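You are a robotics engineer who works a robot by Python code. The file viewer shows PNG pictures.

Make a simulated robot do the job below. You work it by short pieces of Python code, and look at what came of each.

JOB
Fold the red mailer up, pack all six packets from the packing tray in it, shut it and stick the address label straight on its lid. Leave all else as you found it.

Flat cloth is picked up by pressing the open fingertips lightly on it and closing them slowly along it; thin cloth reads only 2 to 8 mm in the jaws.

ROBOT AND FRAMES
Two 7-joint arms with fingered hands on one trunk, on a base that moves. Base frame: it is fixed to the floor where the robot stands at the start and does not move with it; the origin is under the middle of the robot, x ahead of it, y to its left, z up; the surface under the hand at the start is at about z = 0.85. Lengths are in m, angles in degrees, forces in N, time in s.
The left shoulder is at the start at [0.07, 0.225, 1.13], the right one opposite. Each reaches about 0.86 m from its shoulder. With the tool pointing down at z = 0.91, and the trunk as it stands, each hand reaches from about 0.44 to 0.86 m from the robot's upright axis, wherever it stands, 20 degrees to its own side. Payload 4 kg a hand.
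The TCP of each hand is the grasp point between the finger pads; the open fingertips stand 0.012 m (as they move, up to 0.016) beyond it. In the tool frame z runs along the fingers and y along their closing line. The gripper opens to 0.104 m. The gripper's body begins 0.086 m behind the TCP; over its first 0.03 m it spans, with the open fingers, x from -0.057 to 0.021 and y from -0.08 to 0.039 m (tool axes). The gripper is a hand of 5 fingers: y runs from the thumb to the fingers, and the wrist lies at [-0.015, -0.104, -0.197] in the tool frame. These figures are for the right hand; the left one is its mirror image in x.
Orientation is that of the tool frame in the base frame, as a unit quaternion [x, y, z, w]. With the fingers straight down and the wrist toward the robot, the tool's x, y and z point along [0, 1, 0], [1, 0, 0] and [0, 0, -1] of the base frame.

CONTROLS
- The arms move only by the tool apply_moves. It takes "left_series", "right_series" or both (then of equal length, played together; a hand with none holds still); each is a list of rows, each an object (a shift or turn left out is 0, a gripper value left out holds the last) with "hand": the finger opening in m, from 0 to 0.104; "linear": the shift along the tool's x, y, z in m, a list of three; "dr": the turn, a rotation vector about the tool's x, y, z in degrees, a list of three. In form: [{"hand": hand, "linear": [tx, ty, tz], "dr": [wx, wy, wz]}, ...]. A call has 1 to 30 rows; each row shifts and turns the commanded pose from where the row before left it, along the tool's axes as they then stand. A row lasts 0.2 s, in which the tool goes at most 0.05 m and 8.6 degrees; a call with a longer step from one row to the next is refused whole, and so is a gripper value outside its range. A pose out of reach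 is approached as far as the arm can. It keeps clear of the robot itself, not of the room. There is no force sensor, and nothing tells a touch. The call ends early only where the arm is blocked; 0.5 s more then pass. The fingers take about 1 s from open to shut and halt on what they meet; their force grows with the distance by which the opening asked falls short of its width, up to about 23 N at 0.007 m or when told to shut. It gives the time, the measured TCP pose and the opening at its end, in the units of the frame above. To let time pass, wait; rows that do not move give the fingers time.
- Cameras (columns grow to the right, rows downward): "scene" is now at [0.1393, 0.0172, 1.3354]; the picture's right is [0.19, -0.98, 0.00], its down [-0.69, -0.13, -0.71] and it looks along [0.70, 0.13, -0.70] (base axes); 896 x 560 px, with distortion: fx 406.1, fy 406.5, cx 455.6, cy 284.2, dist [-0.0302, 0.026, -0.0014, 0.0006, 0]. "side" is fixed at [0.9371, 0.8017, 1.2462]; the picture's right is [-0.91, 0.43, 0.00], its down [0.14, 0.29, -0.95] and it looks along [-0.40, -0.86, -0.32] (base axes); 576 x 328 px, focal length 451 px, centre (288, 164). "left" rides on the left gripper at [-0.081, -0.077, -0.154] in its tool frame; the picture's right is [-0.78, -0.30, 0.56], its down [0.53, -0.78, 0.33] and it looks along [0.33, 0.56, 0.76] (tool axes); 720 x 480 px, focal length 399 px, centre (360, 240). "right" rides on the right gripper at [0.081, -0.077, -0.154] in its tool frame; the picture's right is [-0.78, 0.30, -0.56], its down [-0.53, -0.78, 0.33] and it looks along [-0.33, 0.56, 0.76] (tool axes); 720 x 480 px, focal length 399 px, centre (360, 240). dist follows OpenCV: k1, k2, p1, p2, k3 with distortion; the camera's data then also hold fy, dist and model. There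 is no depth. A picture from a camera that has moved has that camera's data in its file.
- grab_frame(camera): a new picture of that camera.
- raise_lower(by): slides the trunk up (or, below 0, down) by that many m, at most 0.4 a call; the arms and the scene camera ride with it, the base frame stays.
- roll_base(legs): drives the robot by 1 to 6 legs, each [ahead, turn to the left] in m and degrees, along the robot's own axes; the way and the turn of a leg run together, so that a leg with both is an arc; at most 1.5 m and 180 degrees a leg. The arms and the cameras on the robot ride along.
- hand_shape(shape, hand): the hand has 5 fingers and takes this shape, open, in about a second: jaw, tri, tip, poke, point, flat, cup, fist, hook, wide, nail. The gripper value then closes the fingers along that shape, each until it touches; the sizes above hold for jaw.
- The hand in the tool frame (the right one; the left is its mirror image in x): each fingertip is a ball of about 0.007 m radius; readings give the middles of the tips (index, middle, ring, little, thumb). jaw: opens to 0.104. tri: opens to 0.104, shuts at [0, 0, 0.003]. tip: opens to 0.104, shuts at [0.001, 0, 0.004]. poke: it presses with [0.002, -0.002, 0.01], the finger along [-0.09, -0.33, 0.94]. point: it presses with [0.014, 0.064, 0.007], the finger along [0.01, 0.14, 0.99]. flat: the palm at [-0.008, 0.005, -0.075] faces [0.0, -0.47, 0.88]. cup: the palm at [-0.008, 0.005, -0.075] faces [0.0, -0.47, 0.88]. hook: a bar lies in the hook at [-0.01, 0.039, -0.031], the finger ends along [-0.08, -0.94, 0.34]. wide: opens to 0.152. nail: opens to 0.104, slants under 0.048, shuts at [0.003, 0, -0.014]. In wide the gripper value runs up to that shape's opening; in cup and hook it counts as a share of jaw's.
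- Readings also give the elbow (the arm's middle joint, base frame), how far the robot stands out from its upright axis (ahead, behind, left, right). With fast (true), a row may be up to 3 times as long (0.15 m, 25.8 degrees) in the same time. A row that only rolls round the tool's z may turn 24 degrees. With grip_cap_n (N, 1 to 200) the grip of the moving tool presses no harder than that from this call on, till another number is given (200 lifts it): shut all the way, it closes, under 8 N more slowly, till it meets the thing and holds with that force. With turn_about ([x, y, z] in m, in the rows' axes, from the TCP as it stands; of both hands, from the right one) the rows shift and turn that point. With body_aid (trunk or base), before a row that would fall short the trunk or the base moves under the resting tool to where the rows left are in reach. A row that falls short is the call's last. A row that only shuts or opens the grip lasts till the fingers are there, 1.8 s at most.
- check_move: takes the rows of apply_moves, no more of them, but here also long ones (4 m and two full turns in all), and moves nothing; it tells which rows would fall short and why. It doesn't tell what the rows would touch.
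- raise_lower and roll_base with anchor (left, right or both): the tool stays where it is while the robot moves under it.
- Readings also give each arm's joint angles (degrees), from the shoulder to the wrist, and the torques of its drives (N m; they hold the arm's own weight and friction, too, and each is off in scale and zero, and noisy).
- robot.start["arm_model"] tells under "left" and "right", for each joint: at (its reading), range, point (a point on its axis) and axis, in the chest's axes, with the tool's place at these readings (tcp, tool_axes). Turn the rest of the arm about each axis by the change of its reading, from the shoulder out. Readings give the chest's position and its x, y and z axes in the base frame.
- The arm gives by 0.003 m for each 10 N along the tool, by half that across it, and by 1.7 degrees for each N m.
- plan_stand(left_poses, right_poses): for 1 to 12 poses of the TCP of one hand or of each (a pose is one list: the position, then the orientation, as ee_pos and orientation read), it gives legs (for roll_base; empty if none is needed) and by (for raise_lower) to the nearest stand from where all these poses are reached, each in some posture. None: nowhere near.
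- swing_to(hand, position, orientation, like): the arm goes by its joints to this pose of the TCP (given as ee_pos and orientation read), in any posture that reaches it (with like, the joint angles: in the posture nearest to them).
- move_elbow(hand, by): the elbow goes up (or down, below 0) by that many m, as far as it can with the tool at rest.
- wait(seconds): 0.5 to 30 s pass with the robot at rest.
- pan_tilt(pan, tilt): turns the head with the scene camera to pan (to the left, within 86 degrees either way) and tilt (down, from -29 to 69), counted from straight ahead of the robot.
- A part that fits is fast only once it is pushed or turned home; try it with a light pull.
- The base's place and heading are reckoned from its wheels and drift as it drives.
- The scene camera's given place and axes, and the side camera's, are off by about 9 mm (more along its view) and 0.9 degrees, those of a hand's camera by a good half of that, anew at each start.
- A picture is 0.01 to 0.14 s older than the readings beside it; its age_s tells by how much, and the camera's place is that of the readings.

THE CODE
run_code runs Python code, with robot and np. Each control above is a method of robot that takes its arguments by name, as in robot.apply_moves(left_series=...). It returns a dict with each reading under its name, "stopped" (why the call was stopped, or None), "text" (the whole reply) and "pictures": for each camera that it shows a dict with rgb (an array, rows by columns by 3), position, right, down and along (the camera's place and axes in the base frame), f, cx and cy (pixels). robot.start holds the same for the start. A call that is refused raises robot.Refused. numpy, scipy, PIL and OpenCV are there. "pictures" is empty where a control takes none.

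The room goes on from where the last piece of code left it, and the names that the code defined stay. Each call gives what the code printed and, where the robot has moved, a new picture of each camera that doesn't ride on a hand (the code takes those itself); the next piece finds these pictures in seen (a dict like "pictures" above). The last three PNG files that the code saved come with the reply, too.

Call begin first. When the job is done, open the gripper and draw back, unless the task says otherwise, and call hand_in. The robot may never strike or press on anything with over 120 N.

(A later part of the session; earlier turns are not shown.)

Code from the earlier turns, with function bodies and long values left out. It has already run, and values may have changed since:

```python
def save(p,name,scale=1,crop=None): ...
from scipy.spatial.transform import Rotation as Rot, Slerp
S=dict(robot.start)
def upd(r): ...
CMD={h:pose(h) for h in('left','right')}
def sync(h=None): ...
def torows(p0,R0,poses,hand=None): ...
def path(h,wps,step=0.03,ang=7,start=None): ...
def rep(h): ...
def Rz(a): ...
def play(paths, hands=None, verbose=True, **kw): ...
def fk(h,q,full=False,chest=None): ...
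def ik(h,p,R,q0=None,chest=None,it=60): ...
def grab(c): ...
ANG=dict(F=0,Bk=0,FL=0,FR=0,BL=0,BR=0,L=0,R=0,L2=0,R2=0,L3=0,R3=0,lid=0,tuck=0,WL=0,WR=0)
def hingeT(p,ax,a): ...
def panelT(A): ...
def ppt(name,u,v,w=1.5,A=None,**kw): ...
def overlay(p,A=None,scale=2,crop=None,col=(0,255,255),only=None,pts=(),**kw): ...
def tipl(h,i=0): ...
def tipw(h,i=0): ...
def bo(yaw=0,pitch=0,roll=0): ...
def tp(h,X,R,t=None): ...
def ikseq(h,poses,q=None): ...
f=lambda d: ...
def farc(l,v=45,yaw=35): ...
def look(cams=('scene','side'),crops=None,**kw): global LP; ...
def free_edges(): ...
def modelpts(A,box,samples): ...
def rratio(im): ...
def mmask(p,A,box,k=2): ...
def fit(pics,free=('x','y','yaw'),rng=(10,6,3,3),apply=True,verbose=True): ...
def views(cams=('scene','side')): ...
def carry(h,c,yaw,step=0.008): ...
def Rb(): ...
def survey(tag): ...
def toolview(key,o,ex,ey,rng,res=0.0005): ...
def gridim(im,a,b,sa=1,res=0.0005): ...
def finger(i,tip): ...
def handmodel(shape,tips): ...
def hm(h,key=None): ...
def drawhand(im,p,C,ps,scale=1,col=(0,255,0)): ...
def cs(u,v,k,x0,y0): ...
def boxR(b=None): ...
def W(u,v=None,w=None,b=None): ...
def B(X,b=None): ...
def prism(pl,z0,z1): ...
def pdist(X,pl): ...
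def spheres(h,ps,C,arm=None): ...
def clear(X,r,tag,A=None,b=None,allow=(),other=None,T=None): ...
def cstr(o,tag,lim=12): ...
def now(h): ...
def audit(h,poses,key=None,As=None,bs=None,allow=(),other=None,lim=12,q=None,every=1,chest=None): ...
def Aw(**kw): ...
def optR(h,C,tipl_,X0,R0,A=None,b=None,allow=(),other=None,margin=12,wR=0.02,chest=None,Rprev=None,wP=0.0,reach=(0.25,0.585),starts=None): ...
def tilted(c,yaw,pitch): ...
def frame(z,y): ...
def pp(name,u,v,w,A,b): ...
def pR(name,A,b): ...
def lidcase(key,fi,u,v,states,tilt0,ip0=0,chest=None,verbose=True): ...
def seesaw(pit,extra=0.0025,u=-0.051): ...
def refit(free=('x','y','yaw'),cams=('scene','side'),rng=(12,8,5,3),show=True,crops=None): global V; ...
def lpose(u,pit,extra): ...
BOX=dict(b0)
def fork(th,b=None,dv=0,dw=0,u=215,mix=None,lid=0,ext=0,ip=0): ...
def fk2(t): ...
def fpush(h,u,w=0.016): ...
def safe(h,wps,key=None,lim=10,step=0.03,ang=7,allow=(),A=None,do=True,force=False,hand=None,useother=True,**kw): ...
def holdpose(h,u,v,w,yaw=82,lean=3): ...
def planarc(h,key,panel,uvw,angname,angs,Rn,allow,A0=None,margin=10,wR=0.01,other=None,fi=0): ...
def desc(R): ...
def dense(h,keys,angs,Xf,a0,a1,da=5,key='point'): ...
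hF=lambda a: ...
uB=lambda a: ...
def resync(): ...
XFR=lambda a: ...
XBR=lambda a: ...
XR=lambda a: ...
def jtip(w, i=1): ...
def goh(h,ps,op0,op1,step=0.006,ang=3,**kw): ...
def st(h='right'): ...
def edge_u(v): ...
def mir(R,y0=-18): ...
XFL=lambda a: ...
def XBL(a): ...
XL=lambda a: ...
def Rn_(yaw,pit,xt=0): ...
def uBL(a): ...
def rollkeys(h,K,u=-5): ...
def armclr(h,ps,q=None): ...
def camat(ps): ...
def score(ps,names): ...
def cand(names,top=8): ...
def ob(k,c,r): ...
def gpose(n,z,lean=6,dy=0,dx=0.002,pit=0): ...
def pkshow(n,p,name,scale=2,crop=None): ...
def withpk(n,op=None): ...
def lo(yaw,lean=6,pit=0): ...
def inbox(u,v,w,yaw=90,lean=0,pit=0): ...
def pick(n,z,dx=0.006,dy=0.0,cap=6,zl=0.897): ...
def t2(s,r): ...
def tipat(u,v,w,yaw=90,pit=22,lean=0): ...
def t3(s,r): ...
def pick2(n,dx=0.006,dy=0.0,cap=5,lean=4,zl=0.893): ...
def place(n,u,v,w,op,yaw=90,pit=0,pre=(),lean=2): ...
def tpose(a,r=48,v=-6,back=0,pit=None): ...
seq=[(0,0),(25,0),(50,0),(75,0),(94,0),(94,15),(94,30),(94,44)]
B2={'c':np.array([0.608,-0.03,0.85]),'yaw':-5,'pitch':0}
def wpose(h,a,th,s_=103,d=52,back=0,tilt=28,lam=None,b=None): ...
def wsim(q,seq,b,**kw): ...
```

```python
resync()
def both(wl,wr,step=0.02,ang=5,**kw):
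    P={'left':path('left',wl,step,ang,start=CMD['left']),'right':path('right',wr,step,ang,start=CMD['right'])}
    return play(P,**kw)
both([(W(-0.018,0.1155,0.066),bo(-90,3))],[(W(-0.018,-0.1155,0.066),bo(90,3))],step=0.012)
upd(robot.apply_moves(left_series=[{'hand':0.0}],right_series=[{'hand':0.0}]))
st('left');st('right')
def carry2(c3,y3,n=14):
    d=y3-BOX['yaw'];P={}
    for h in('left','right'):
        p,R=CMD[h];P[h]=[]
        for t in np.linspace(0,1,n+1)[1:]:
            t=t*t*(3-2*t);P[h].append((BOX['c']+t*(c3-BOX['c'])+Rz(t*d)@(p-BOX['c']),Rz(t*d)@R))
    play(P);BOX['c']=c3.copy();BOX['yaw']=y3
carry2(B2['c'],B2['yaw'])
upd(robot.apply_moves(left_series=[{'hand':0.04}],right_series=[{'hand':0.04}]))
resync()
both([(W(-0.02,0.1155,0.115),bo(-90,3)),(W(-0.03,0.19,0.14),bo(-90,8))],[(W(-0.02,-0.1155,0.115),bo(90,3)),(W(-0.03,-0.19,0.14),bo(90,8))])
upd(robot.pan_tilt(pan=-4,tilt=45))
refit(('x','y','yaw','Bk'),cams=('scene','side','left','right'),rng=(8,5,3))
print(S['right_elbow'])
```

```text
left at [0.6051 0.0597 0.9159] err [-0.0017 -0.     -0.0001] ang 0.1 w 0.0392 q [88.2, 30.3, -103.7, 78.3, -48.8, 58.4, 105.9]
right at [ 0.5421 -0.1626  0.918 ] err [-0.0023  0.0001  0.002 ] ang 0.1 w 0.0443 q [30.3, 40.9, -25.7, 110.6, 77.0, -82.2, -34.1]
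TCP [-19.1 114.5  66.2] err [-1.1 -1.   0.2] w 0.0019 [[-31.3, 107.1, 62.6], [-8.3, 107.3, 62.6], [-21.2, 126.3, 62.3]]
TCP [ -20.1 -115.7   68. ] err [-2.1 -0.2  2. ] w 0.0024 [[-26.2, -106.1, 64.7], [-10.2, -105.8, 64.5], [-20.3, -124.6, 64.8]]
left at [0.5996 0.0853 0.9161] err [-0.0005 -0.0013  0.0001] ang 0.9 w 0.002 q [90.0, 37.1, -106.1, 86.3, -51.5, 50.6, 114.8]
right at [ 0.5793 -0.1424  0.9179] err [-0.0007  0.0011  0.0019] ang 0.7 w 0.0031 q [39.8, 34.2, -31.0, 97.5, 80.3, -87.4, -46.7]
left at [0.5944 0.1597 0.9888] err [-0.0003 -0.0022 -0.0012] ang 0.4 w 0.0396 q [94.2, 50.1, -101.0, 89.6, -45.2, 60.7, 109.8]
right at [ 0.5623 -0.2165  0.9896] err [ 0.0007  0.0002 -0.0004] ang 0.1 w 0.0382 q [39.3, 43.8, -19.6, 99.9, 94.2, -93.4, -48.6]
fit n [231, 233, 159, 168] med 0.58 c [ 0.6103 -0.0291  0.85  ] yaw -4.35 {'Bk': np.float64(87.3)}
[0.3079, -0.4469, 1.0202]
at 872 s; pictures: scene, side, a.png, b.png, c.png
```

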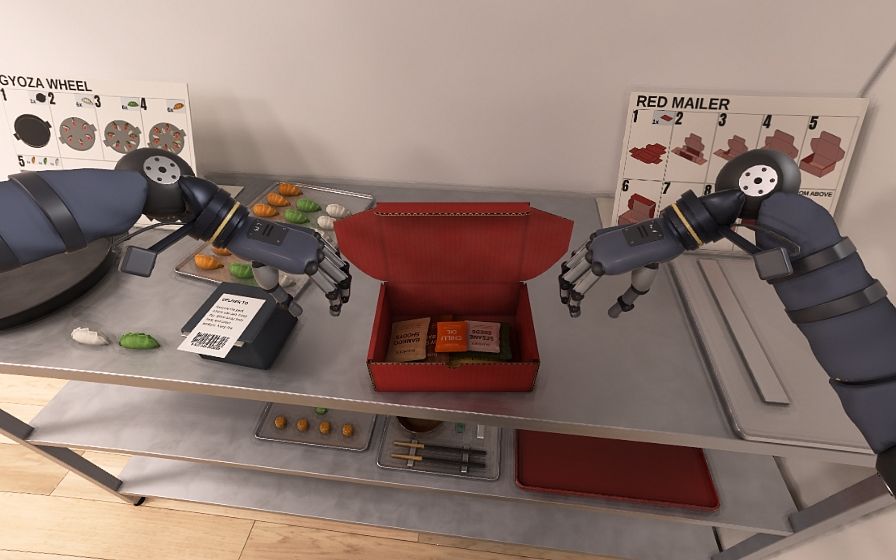

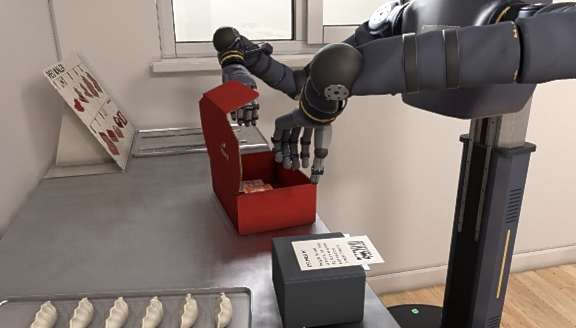

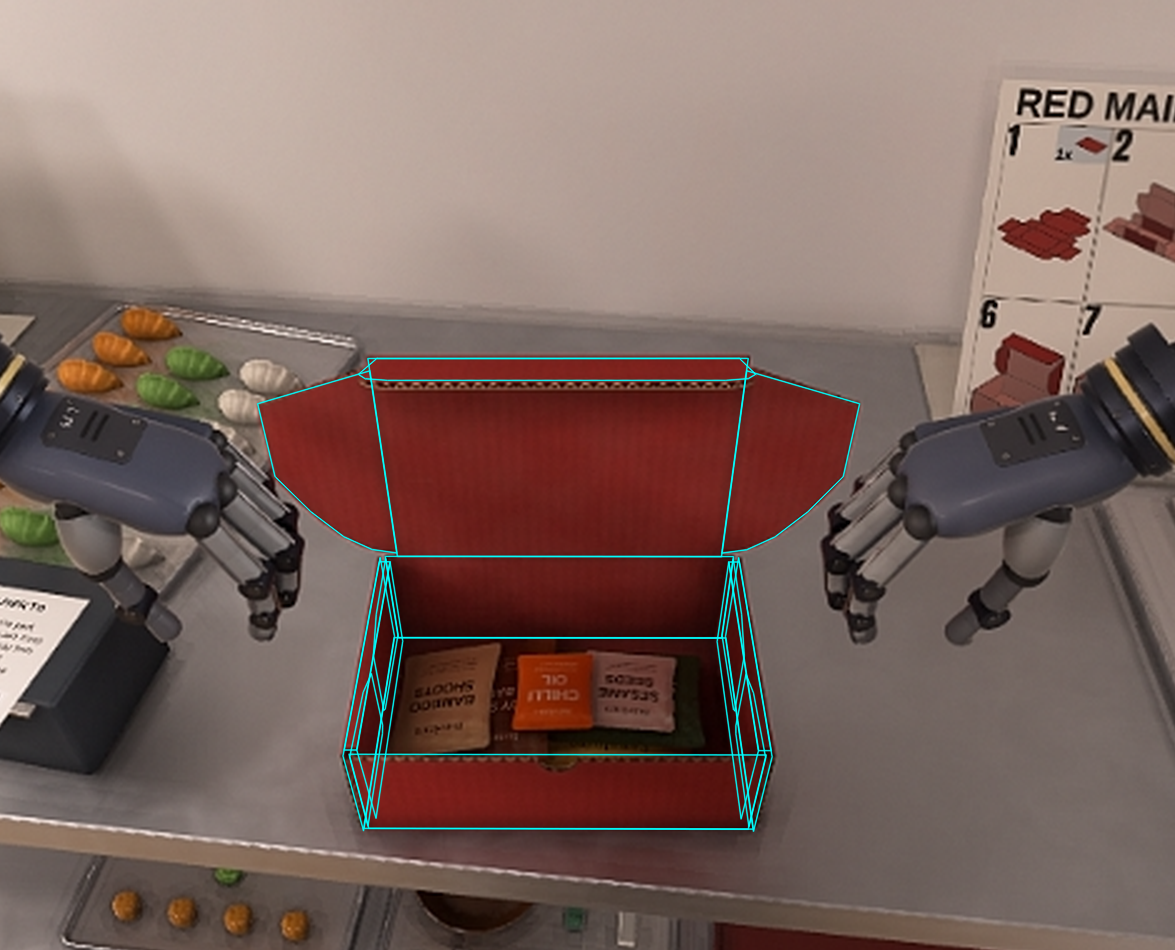

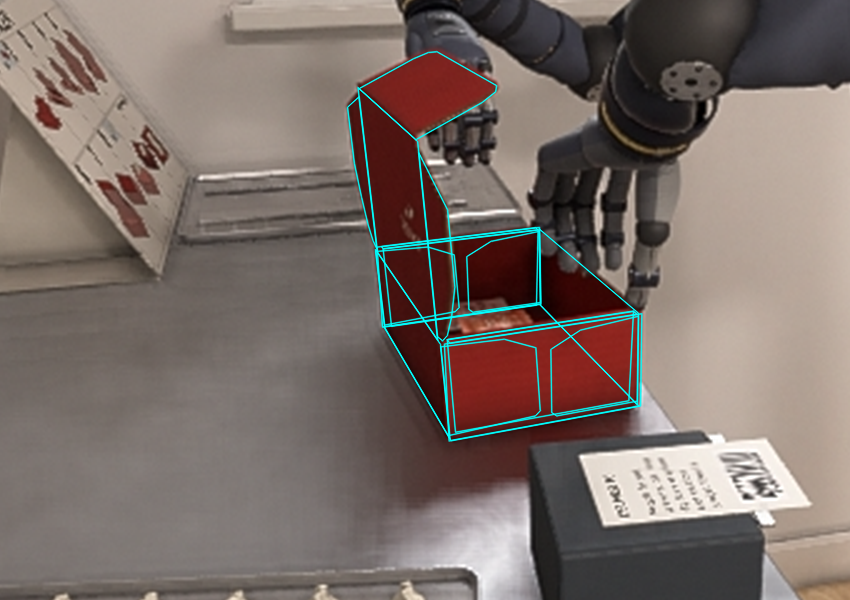

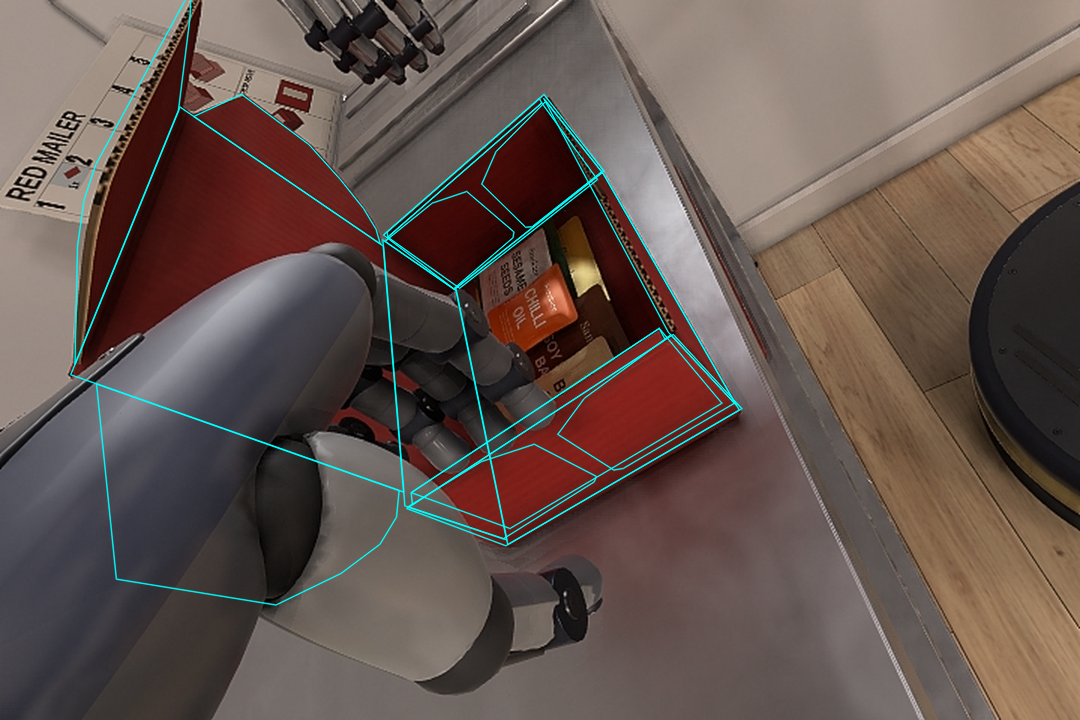

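```python
import inspect
print(BOX,ANG)
p=grab('scene'); save(p,'a.png',1.5)
p=grab('side'); save(p,'b.png',2)
```

```text
{'c': array([ 0.6103, -0.0291,  0.85  ]), 'yaw': np.float64(-4.354629460169387), 'pitch': 0} {'F': 90, 'Bk': np.float64(87.30528182780252), 'FL': 90, 'FR': 90, 'BL': 90, 'BR': 90, 'L': 90, 'R': 90, 'L2': 90, 'R2': 90, 'L3': 90, 'R3': 90, 'lid': 0, 'tuck': 68, 'WL': 0, 'WR': 0}
at 872 s; pictures: a.png, b.png
```

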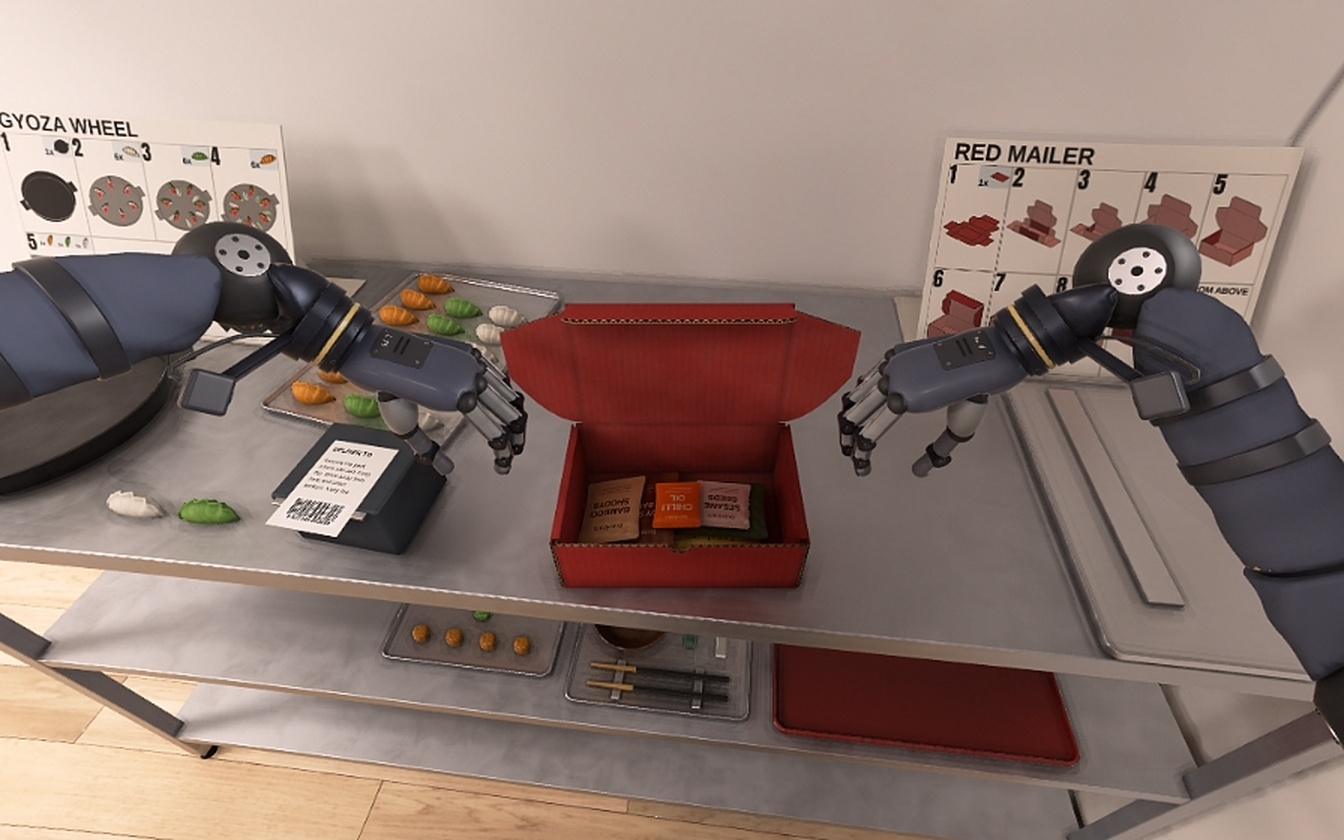

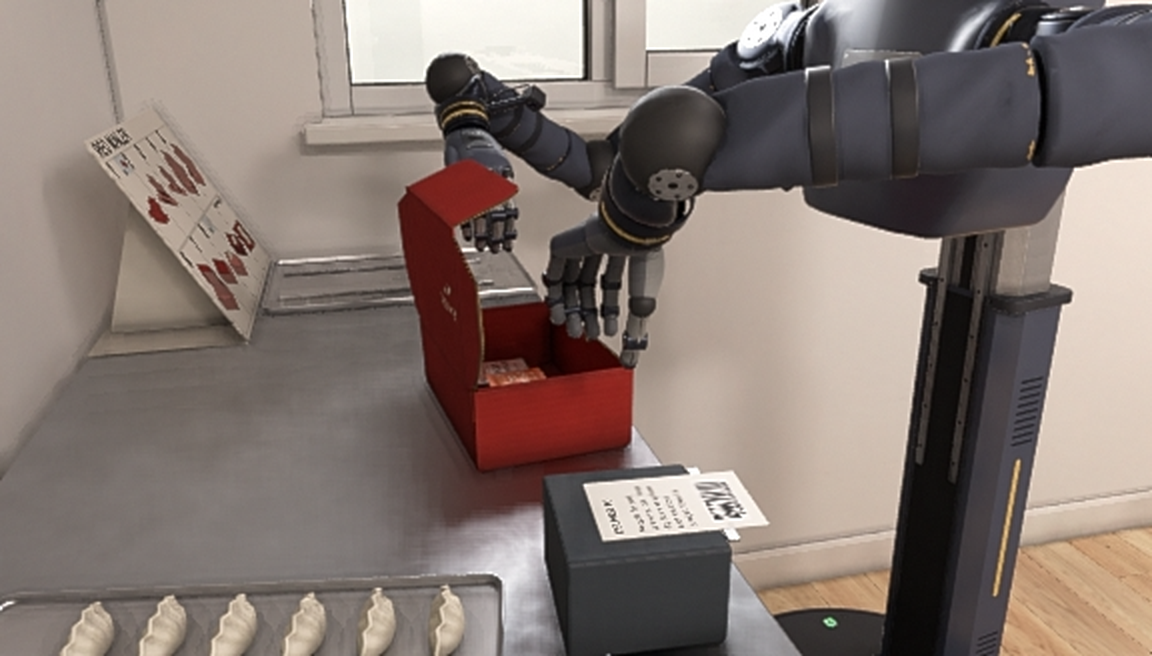

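```python
print(robot.start['arm_model']['left'] if False else [ (j['range']) for j in robot.start['arm_model']['left']['joints']] if 'joints' in robot.start['arm_model']['left'] else robot.start['arm_model']['left'])
def wsim2(q,seq,b,**kw):
  q=dict(q)
  for a,th,tl in seq:
    A=Aw(WL=a,WR=a,lid=th);sp={}
    for h in q:
        ps=wpose(h,a,th,b=b,tilt=tl,**kw);q[h],e,pts=ik(h,*ps,q[h]);sp[h]=spheres(h,ps,hm(h,('jaw',0.005)),pts)+(e,ps,pts)
    for h,o in(('left','right'),('right','left')):
        X,r,tag,e,ps,pts=sp[h];c=clear(X,r,tag,A,b,[('WL',[0,1,2,3,4]),('WR',[0,1,2,3,4])],sp[o][:2])
        print(a,th,tl,h[0],'IK%.0f'%(e*1000),q[h].round(0).astype(int),'wr',pts[5].round(2),'el',pts[3].round(2),cstr(c,tag,30))
  return q
q0={'left':np.array([76,54,-84,96,85,-19,61.]),'right':np.array([58,66,-65,107,66,-24,77.])}
seq=[(0,0,25),(20,0,25),(40,0,25),(60,0,25),(80,0,25),(94,0,25),(94,10,29),(94,20,33),(94,30,38),(94,44,45)]
wsim2(q0,seq,BOX)
```

```text
{'at': [64.84, 47.05, -22.8, 115.85, 59.19, -115.13, 37.96], 'range': [[-66.0, 170.0], [-23.0, 147.0], [-147.0, 147.0], [2.0, 144.0], [-164.0, 164.0], [-115.0, 115.0], [-172.0, 172.0]], 'point': [[0.0698, 0.1549, 0.0001], [0.0698, 0.2249, 0.0001], [0.1308, 0.2974, -0.0286], [0.2863, 0.4612, -0.0812], [0.3343, 0.4168, -0.0039], [0.4006, 0.2995, 0.1581], [0.4337, 0.2995, 0.1142]], 'axis': [[0.0, -1.0, -0.0001], [0.425, -0.0001, 0.9052], [-0.6168, -0.732, 0.2896], [0.4461, -0.6281, -0.6376], [-0.3147, 0.5568, -0.7687], [-0.4911, -0.7886, -0.3701], [-0.6017, -0.0002, 0.7987]], 'slides': [False, False, False, False, False, False, False], 'tcp': [0.505, 0.2845, -0.0391], 'tool_axes': [[-0.0003, 1.0, 0.0], [1.0, 0.0003, -0.0001], [-0.0001, 0.0, -1.0]]}
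0 0 25 l IK0 [ 70  55 -81  96  97 -13  52] wr [0.58 0.3  1.1 ] el [0.34 0.48 1.13] WL/idxP:-1
0 0 25 r IK0 [ 56  66 -66 104  74 -14  73] wr [ 0.53 -0.35  1.1 ] el [ 0.27 -0.52  1.12] WR/idxP:-1
20 0 25 l IK0 [ 50  54 -57 111  29 -32 112] wr [0.52 0.26 1.1 ] el [0.31 0.48 1.07] WL/idxP:-0
20 0 25 r IK0 [ 34  61 -42 119  24 -36 117] wr [ 0.48 -0.3   1.1 ] el [ 0.25 -0.51  1.07] WR/idxP:-0
40 0 25 l IK0 [ 41  46 -51 121   7 -58 126] wr [0.48 0.2  1.1 ] el [0.31 0.45 1.03] WL/idxP:1
40 0 25 r IK0 [ 29  51 -39 128   4 -62 127] wr [ 0.44 -0.24  1.1 ] el [ 0.26 -0.47  1.02] WR/idxP:1
60 0 25 l IK0 [ 40  37 -53 125  -5 -76 130] wr [0.45 0.15 1.1 ] el [0.33 0.41 1.  ] WL/thbP:1
60 0 25 r IK0 [ 30  41 -43 131  -9 -82 129] wr [ 0.43 -0.18  1.1 ] el [ 0.29 -0.43  0.98] WR/thbP:1
80 0 25 l IK0 [ 41  28 -56 124 -15 -91 132] wr [0.44 0.09 1.1 ] el [0.35 0.36 0.98] WL/thbP:-1
80 0 25 r IK0 [ 33  30 -48 129 -20 -96 129] wr [ 0.42 -0.12  1.1 ] el [ 0.31 -0.38  0.96] WR/thbP:-1
94 0 25 l IK0 [  42   21  -59  120  -22 -100  133] wr [0.44 0.06 1.1 ] el [0.36 0.33 0.97] WL/thbP:-3
94 0 25 r IK0 [  35   24  -51  126  -27 -104  130] wr [ 0.43 -0.09  1.1 ] el [ 0.33 -0.34  0.95] WR/thbP:-3
94 10 29 l IK0 [ 39  23 -64 122 -31 -98 138] wr [0.41 0.06 1.07] el [0.34 0.34 0.96] WL/thbP:-3
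94 10 29 r IK0 [  31   26  -57  127  -37 -102  134] wr [ 0.4  -0.08  1.07] el [ 0.31 -0.35  0.95] WR/thbP:-3
94 20 33 l IK0 [ 36  25 -69 122 -41 -96 143] wr [0.39 0.06 1.03] el [0.33 0.35 0.95] WL/thbP:-3
94 20 33 r IK0 [  28   28  -62  126  -47 -100  140] wr [ 0.38 -0.08  1.03] el [ 0.29 -0.36  0.94] WR/thbP:-3
94 30 38 l IK0 [ 33  26 -73 120 -51 -95 148] wr [0.38 0.05 1.  ] el [0.31 0.35 0.95] WL/thbP:-4
94 30 38 r IK0 [ 25  29 -66 123 -56 -99 145] wr [ 0.37 -0.08  1.  ] el [ 0.28 -0.37  0.93] WR/thbP:-4
94 44 45 l IK0 [ 30  26 -77 113 -63 -95 156] wr [0.37 0.05 0.94] el [0.3  0.35 0.94] WL/thbP:-3 L/ring:11 L2/ring:11 L3/ring:12 FL/ring:18 F/thbP:30
94 44 45 r IK0 [ 22  29 -70 117 -68 -98 154] wr [ 0.36 -0.07  0.94] el [ 0.26 -0.37  0.93] WR/thbP:-3 R/ring:11 R2/ring:11 R3/ring:12 FR/ring:18 F/thbP:30
at 872 s; pictures: none, as the robot has not moved
```

```python
resync()
for h in('left','right'):
    print(h,np.round(S[h+'_joint angles']),S[h+'_elbow'] if h+'_elbow' in S else [k for k in S if h in k])
    ps=wpose(h,0,0,back=55,tilt=25)
    print(B(ps[0])*1000,desc(ps[1]))
    q,e,pts=ik(h,*ps,q0[h]);print(q.round(0),e,pts[3].round(2),pts[5].round(2))
    p,R=CMD[h];sg=1 if h=='left' else -1
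    mid=(W(0,sg*0.25,0.21),R)
    safe(h,[mid,ps],('jaw',0.04),do=False)
    audit(h,path(h,[mid,ps],0.03,7,start=CMD[h]),('jaw',0.04),every=2)
```

```text
left [  94.   50. -101.   90.  -45.   61.  110.] [0.368, 0.4666, 1.2162]
[ 75.2215 210.4172 206.799 ] yaw 1 pitch 8 xtilt -64
[ 68.  61. -74.  95. 113. -19.  35.] 0.00013741794803157165 [0.31 0.5  1.14] [0.58 0.35 1.12]
left clear:  
  NOT MOVED
0 [0.603 0.175 1.007]  [  96   50 -100   87  -44   64  109] 
2 [0.62  0.205 1.042]  [ 98  50 -99  80 -42  72 107] 
4 [0.634 0.217 1.06 ]  [ 99  50 -98  74 -38  74 109] 
6 [0.643 0.212 1.059]  [ 96  51 -98  73 -34  70 116] 
8 [0.652 0.206 1.059]  [ 94  52 -98  73 -29  64 124] 
10 [0.661 0.2   1.059]  [ 92  54 -98  75 -25  57 131] 
12 [0.67  0.195 1.058]  [ 91  56 -98  79 -22  48 139] 
14 [0.679 0.189 1.058]  [  90   58 -100   83  -19   38  148] 
16 [0.688 0.184 1.057]  [  90   60 -102   88  -16   27  157] 
18 [0.697 0.178 1.057]  [  92   60 -106   93  -14   16  166] 
right [ 39.  44. -20. 100.  94. -93. -48.] [0.3079, -0.4469, 1.0202]
[  75.2215 -210.4172  206.799 ] yaw -1 pitch 8 xtilt 64
[ 57.  73. -65. 104. 102. -15.  47.] 0.0002611597697047604 [ 0.24 -0.53  1.15] [ 0.52 -0.4   1.12]
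right clear:  
  NOT MOVED
0 [ 0.569 -0.232  1.007]  [ 42  44 -19  97  96 -96 -49] 
2 [ 0.584 -0.263  1.042]  [  48   45  -19   91   98 -101  -51] 
4 [ 0.596 -0.276  1.06 ]  [  51   45  -17   86  100 -101  -48] 
6 [ 0.606 -0.272  1.059]  [ 48  45 -15  85 101 -96 -39] 
8 [ 0.616 -0.268  1.059]  [ 44  45 -12  85 101 -89 -30] 
10 [ 0.625 -0.264  1.059]  [ 39  45  -9  87 101 -82 -20] 
12 [ 0.635 -0.259  1.058]  [ 35  45  -6  90 100 -75  -9] 
14 [ 0.645 -0.255  1.058]  [ 30  45  -4  93  97 -67   4] 
16 [ 0.655 -0.251  1.057]  [ 26  45  -4  98  91 -59  18] 
18 [ 0.664 -0.247  1.057]  [ 22  45  -4 102  83 -52  36]
at 872 s; pictures: scene, side
```

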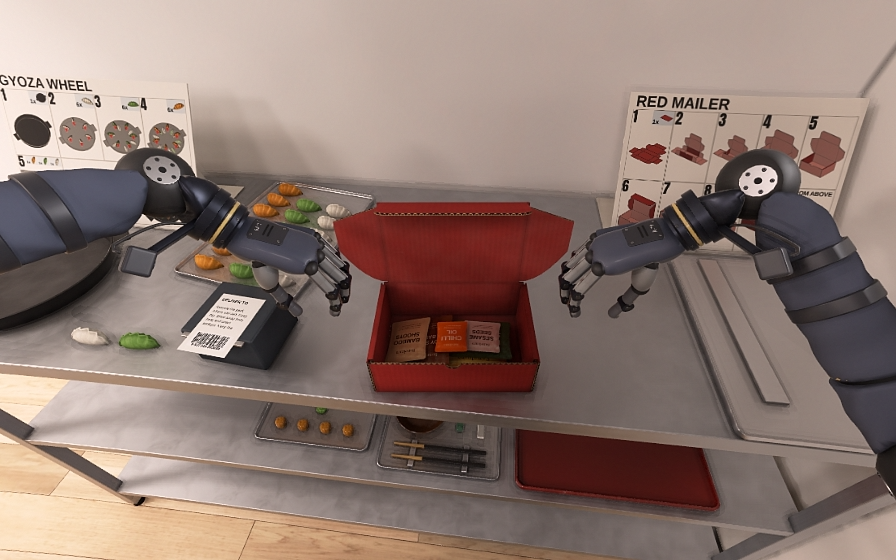

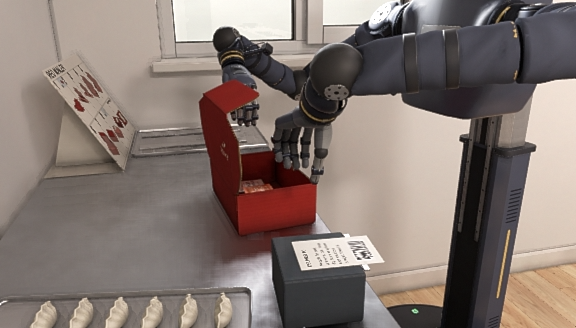

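```python
both([(W(0,0.25,0.21),CMD['left'][1])],[(W(0,-0.25,0.21),CMD['right'][1])],0.03,7)
h='left';ps=wpose(h,0,0,back=75,tilt=25)
qt,e,pts=ik(h,*ps,np.array([40,45,-20,98,85,-45,45.]));print(qt.round(0),pts[3].round(2))
qs=np.array(S['left_joint angles'])
for t in np.linspace(0,1,11):
    q=qs+t*(qt-qs);P,RR,pts,axs=fk(h,q,True);X,r,tag=spheres(h,(P,RR),hm(h,('jaw',0.04)),pts);o=clear(X,r,tag,None,None,(),None)
    print(round(t,1),(B(P)*1000).round(0),pts[3].round(2),cstr(o,tag,40))
```

```text
left at [0.6285 0.2238 1.0625] err [-0.0008  0.0036  0.0025] ang 0.0 w 0.0396 q [99.6, 49.9, -97.5, 75.7, -41.2, 76.6, 105.6]
right at [ 0.5917 -0.2782  1.0596] err [ 0.0004  0.0001 -0.0004] ang 0.0 w 0.0382 q [52.9, 47.0, -21.2, 87.2, 100.5, -101.6, -52.5]
[ 37.  45. -22.  95.  87. -47.  40.] [0.3  0.45 1.02]
0.0 [ -1. 252. 213.] [0.37 0.47 1.23] 
0.1 [ 26. 184. 251.] [0.37 0.46 1.21] 
0.2 [ 53. 144. 302.] [0.37 0.46 1.19] 
0.3 [ 84. 136. 349.] [0.37 0.46 1.17] 
0.4 [115. 153. 378.] [0.37 0.46 1.14] 
0.5 [144. 184. 383.] [0.36 0.46 1.12] 
0.6 [163. 215. 362.] [0.36 0.46 1.1 ] 
0.7 [167. 237. 324.] [0.34 0.46 1.08] 
0.8 [153. 245. 279.] [0.33 0.46 1.06] 
0.9 [121. 240. 240.] [0.32 0.46 1.04] 
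1.0 [ 72. 228. 215.] [0.3  0.45 1.02]
at 873 s; pictures: scene, side
```

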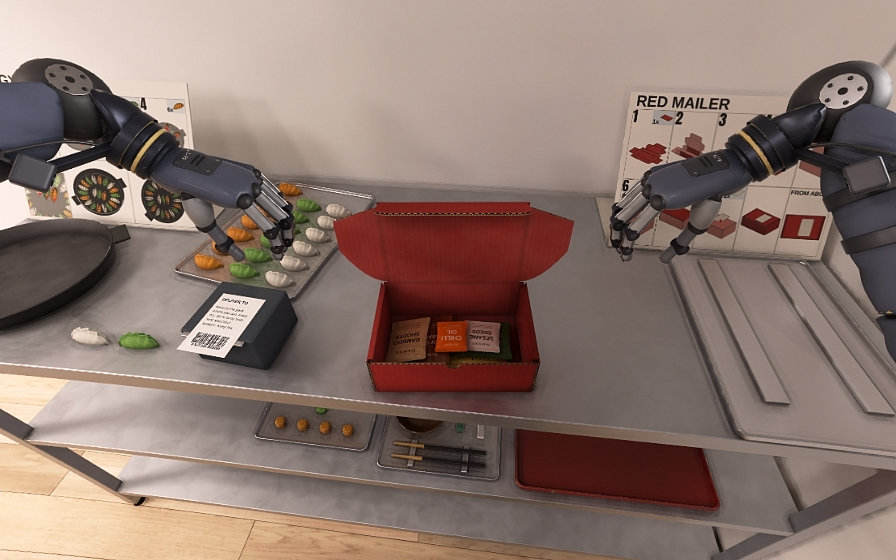

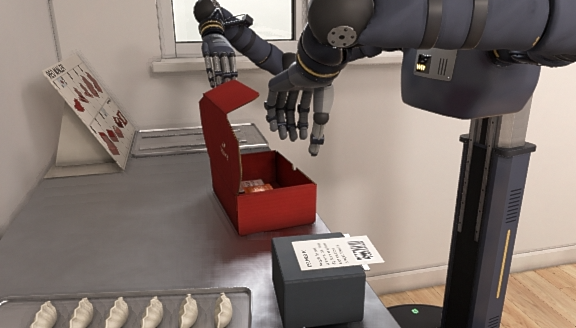

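```python
sync('left')
safe('left',[(W(-0.03,0.29,0.28),CMD['left'][1])],('jaw',0.04))
h='left';ps=wpose(h,0,0,back=75,tilt=25);pt=W(0.03,0.29,0.28)
qt,e,pts=ik(h,pt,ps[1],np.array([40,45,-20,98,85,-45,45.]));print(qt.round(0),e,pts[3].round(2))
r=upd(robot.swing_to(hand='left',position=list(map(float,pt)),orientation=list(map(float,Rot.from_matrix(ps[1]).as_quat())),like=list(map(float,qt))))
print(r.get('stopped'));sync('left');rep('left');print(S['left_elbow'])
```

```text
left clear:  
left at [0.6026 0.2621 1.131 ] err [ 0.0002 -0.0003  0.001 ] ang 0.1 w 0.0396 q [107.2, 55.3, -96.8, 77.4, -39.5, 84.6, 108.7]
[ 36.  55. -14.  98.  97. -53.  40.] 1.0798792556335873e-05 [0.27 0.49 1.06]
None
left at [0.6627 0.2579 1.1299] err [0. 0. 0.] ang 0.0 w 0.0396 q [59.5, 71.8, -52.7, 98.7, 119.9, -34.1, 31.4]
[0.2501, 0.5365, 1.1487]
at 879 s; pictures: scene, side
```

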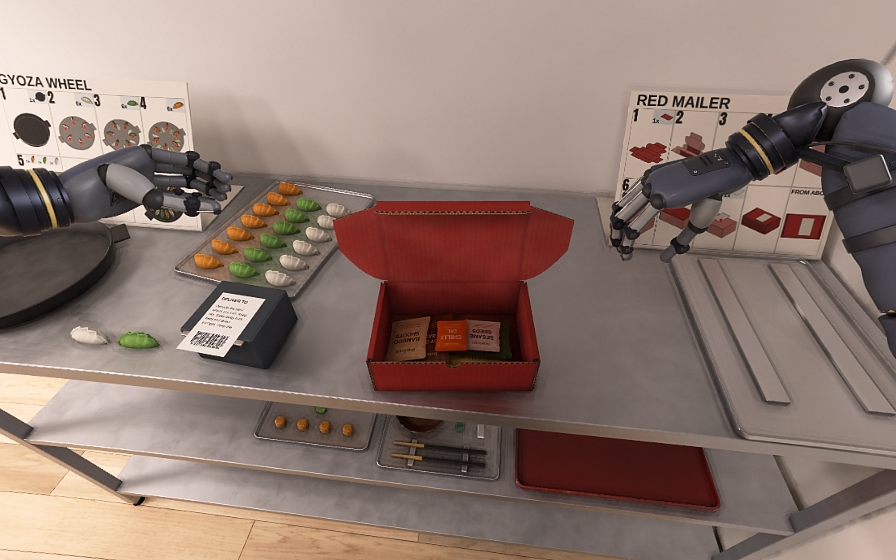

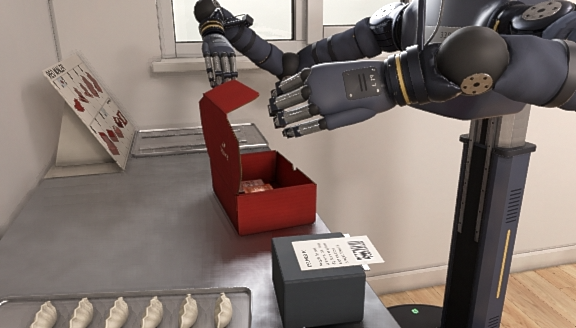

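```python
for h in('left','right'):
    safe(h,[wpose(h,0,0,back=55,tilt=25)],('jaw',0.04));print(S[h+'_elbow'])
refit(free=('x','y','yaw','lid'),cams=('scene','left','right'),rng=(6,4,3))
print(BOX,ANG['Bk'],ANG['lid'])
```

```text
left clear:  
left at [0.7001 0.175  1.0556] err [-0.0012 -0.     -0.0012] ang 0.5 w 0.0396 q [58.5, 58.5, -60.5, 95.3, 105.1, -24.5, 39.0]
[0.3056, 0.4964, 1.1082]
right clear:  
right at [ 0.6686 -0.245   1.0552] err [-0.0007 -0.0004 -0.0016] ang 0.4 w 0.0382 q [21.7, 49.8, -8.8, 104.3, 80.2, -44.5, 47.6]
[0.243, -0.474, 1.0072]
fit n [215, 86, 98] med 0.37 c [ 0.6103 -0.0292  0.85  ] yaw -4.35 {'lid': np.float64(-0.0)}
{'c': array([ 0.6103, -0.0292,  0.85  ]), 'yaw': np.float64(-4.353870141088514), 'pitch': 0} 87.30528182780252 -0.005847312490552871
at 884 s; pictures: scene, side, a.png, b.png, c.png
```

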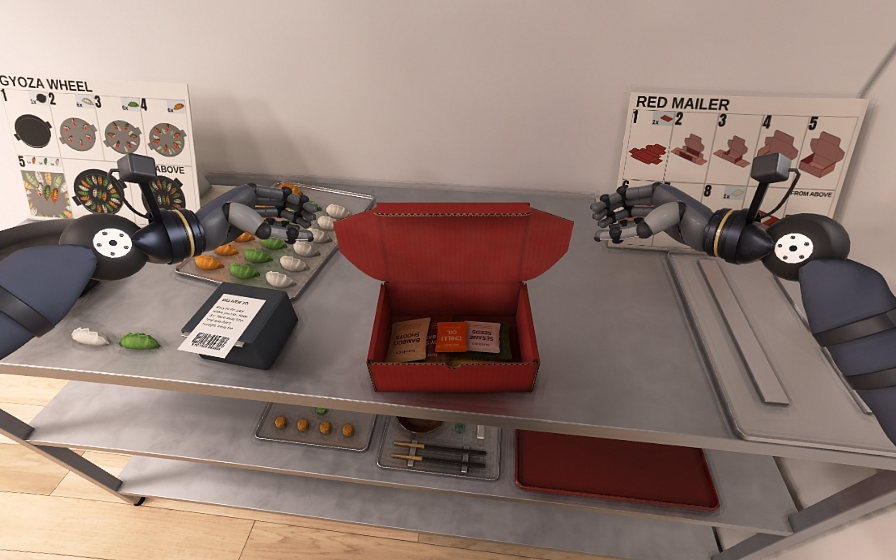

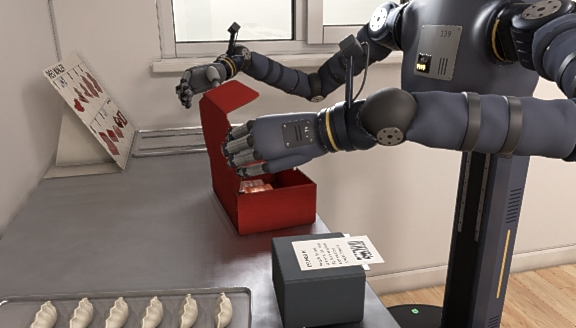

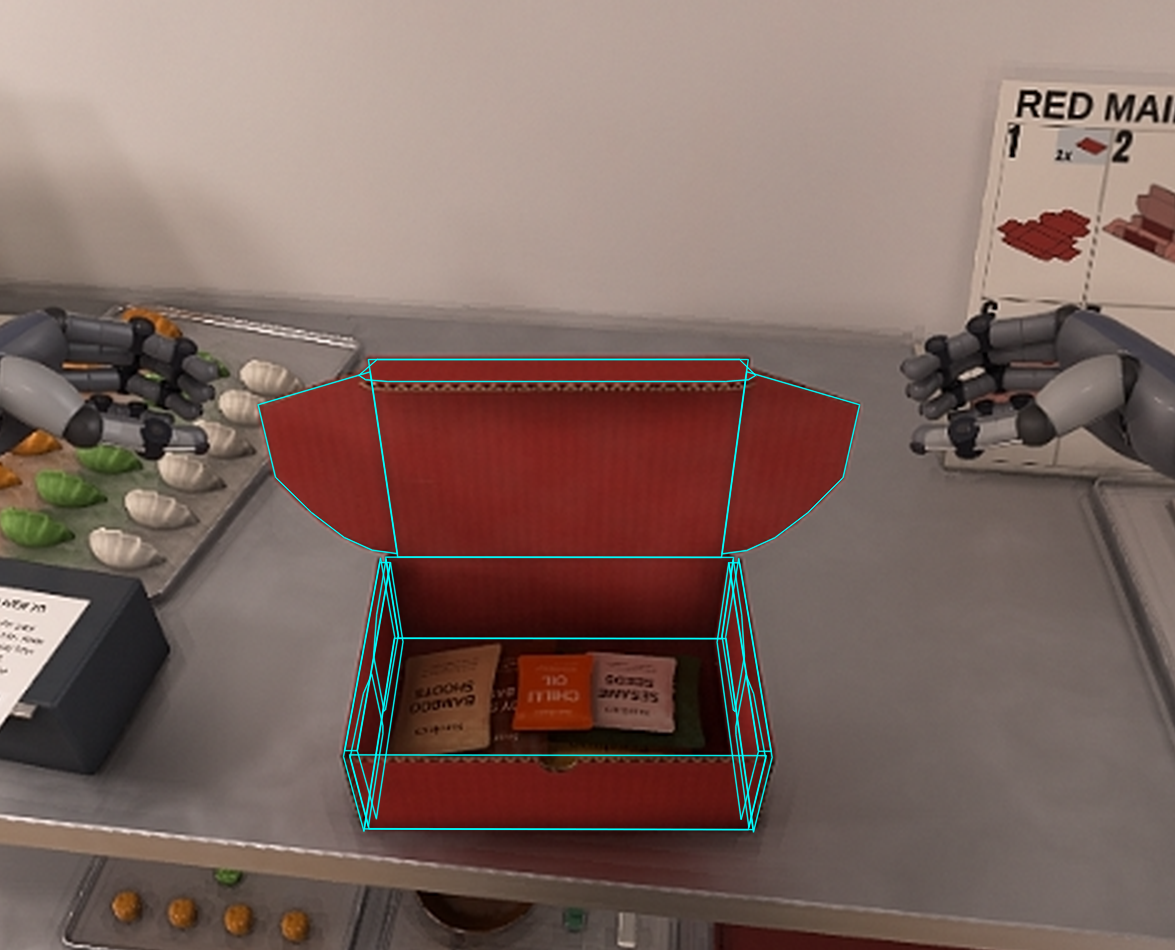

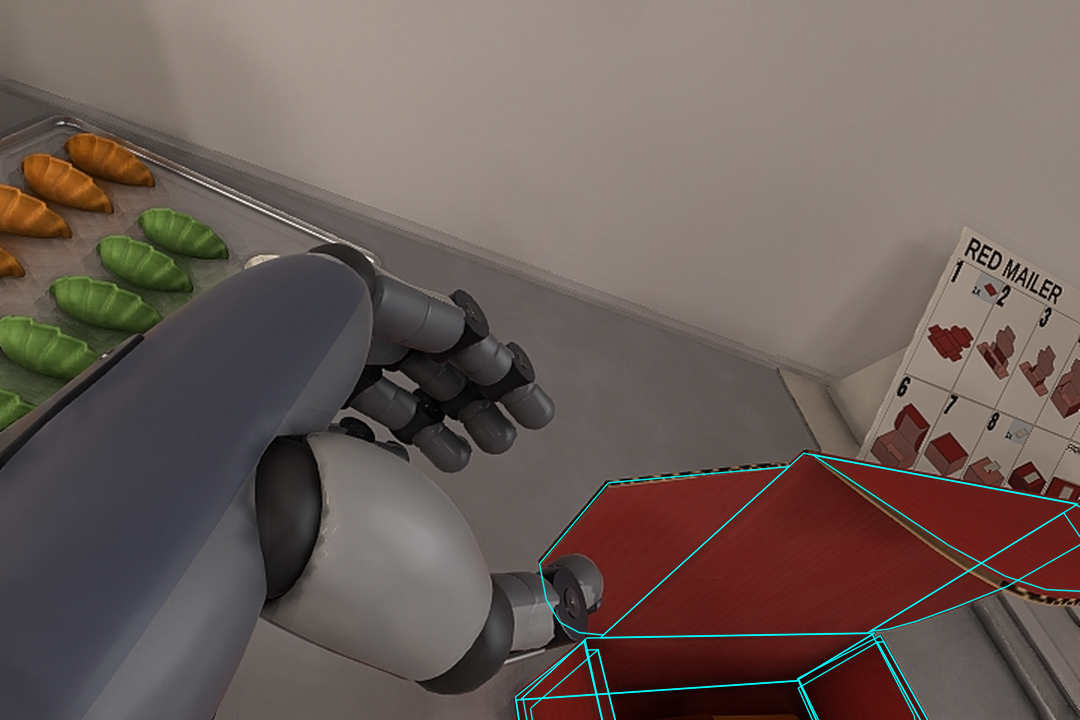

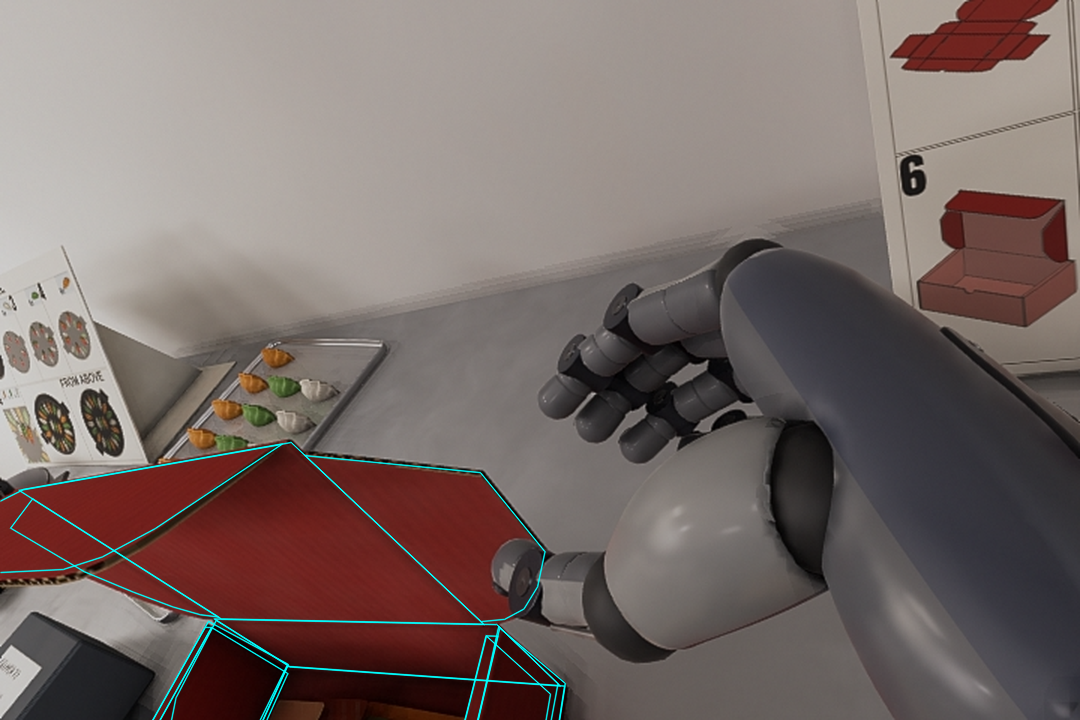

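```python
resync()
P={h:[wpose(h,0,0,back=b_,tilt=25) for b_ in (45,35,25,15,7,0)] for h in('left','right')}
play(P);st('left');st('right')
seq=[(10,0,25),(20,0,25),(30,0,25),(40,0,25),(50,0,25),(60,0,25),(70,0,25),(80,0,25),(94,0,25),(94,10,29),(94,20,33),(94,30,38),(94,44,45)]
a={h+'_series':torows(*CMD[h],[wpose(h,a_,t_,tilt=tl) for a_,t_,tl in seq],None) for h in('left','right')}
print(robot.check_move(**a)['text'][:1200])
for c,n in zip(('left','right'),'ab'): save(overlay(grab(c),scale=1.5),n+'.png')
```

```text
left at [0.7058 0.1258 1.0355] err [-0.001   0.0002  0.0024] ang 0.3 w 0.0396 q [60.7, 53.2, -66.8, 95.7, 90.2, -19.7, 52.7]
right at [ 0.6826 -0.198   1.034 ] err [ 0.0003 -0.0012  0.0009] ang 0.3 w 0.0382 q [24.7, 43.8, -15.0, 104.3, 69.6, -43.1, 53.0]
TCP [ 83.5 161.8 185.5] err [-1.   0.1  2.4] w 0.0396 [[110.1, 159.6, 190.9], [110.5, 167.4, 175.7], [56.1, 154.6, 182.0]]
TCP [  84.9 -162.8  184. ] err [ 0.4 -1.2  0.9] w 0.0382 [[112.6, -160.6, 188.9], [112.8, -168.4, 174.0], [57.9, -156.4, 181.9]]
every row is in reach
left fingertips at the last pose, as now bent (base frame): [[0.6, 0.097, 0.988], [0.601, 0.103, 0.972], [0.598, 0.111, 0.958], [0.587, 0.122, 0.945], [0.582, 0.051, 0.964]]
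right fingertips at the last pose, as now bent (base frame): [[0.582, -0.153, 0.988], [0.582, -0.16, 0.972], [0.578, -0.166, 0.957], [0.566, -0.175, 0.945], [0.571, -0.104, 0.964]]
at 887 s; pictures: scene, side, a.png, b.png
```

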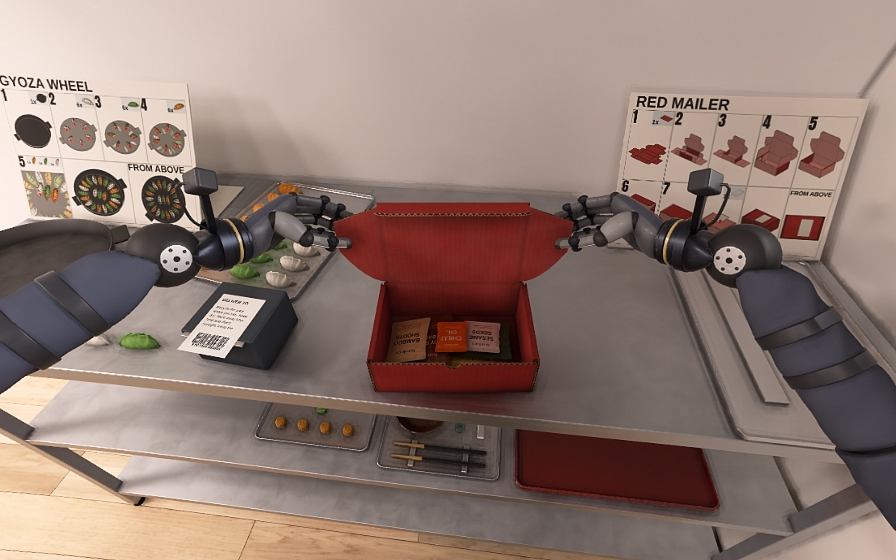

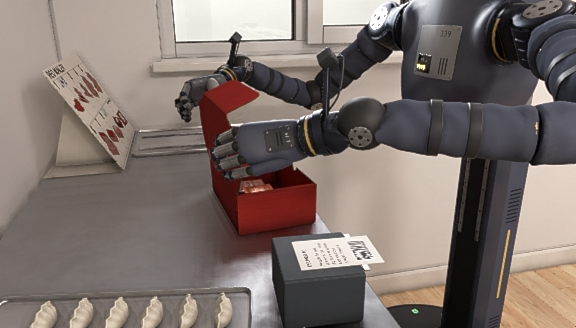

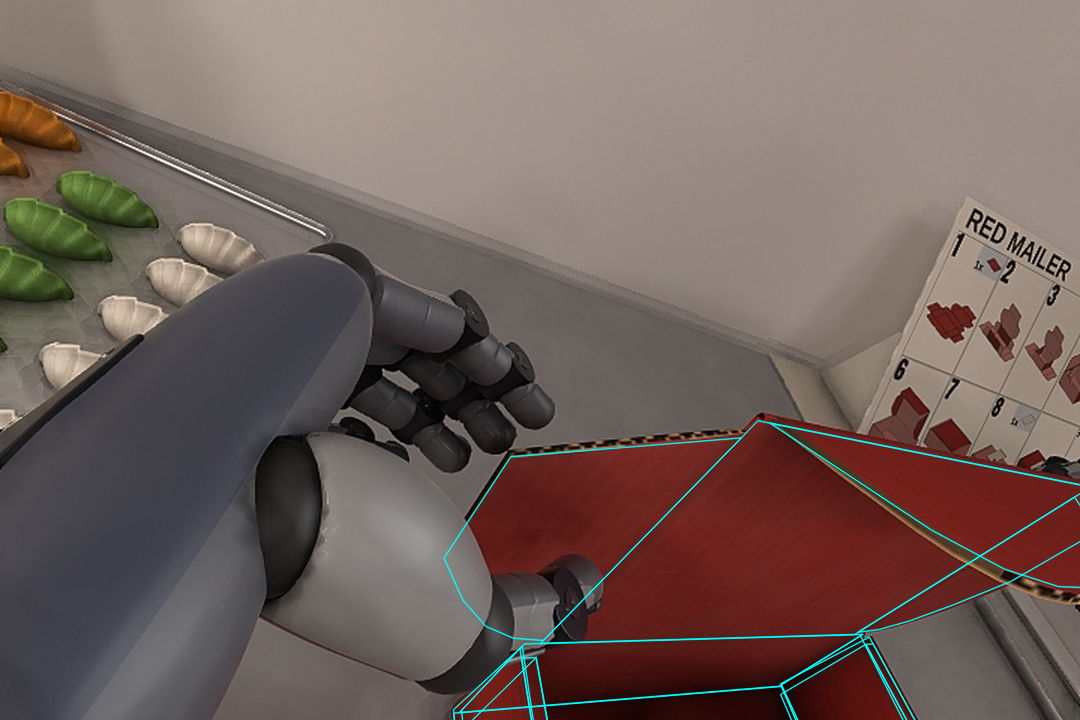

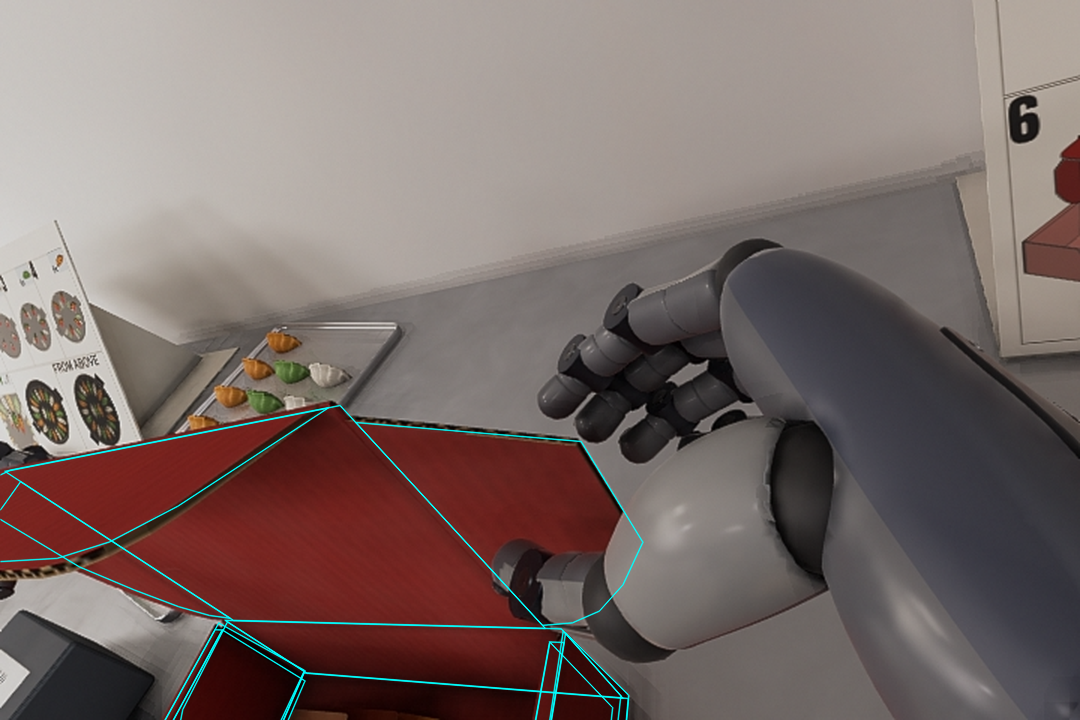

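```python
r=upd(robot.apply_moves(left_series=[{'hand':x} for x in(0.025,0.014,0.008,0.0,0.0)],right_series=[{'hand':x} for x in(0.025,0.014,0.008,0.0,0.0)],grip_cap_n=11))
st('left');st('right')
refit(free=('x','y','yaw','Bk','WL','WR'),cams=('scene','left','right'),rng=(8,5,3))
```

```text
TCP [ 83.7 161.9 185.2] err [-0.8  0.2  2.1] w 0.0048 [[92.4, 157.0, 188.6], [92.5, 165.6, 174.5], [78.2, 159.7, 184.5]]
TCP [  85.  -163.3  184.1] err [ 0.6 -1.7  1. ] w 0.0065 [[93.8, -159.0, 188.5], [93.8, -166.7, 172.8], [80.2, -161.7, 184.1]]
fit n [213, 81, 94] med 0.39 c [ 0.6105 -0.029   0.85  ] yaw -4.38 {'Bk': np.float64(86.4), 'WL': np.float64(3.8), 'WR': np.float64(1.3)}
at 890 s; pictures: scene, side, a.png, b.png, c.png
```

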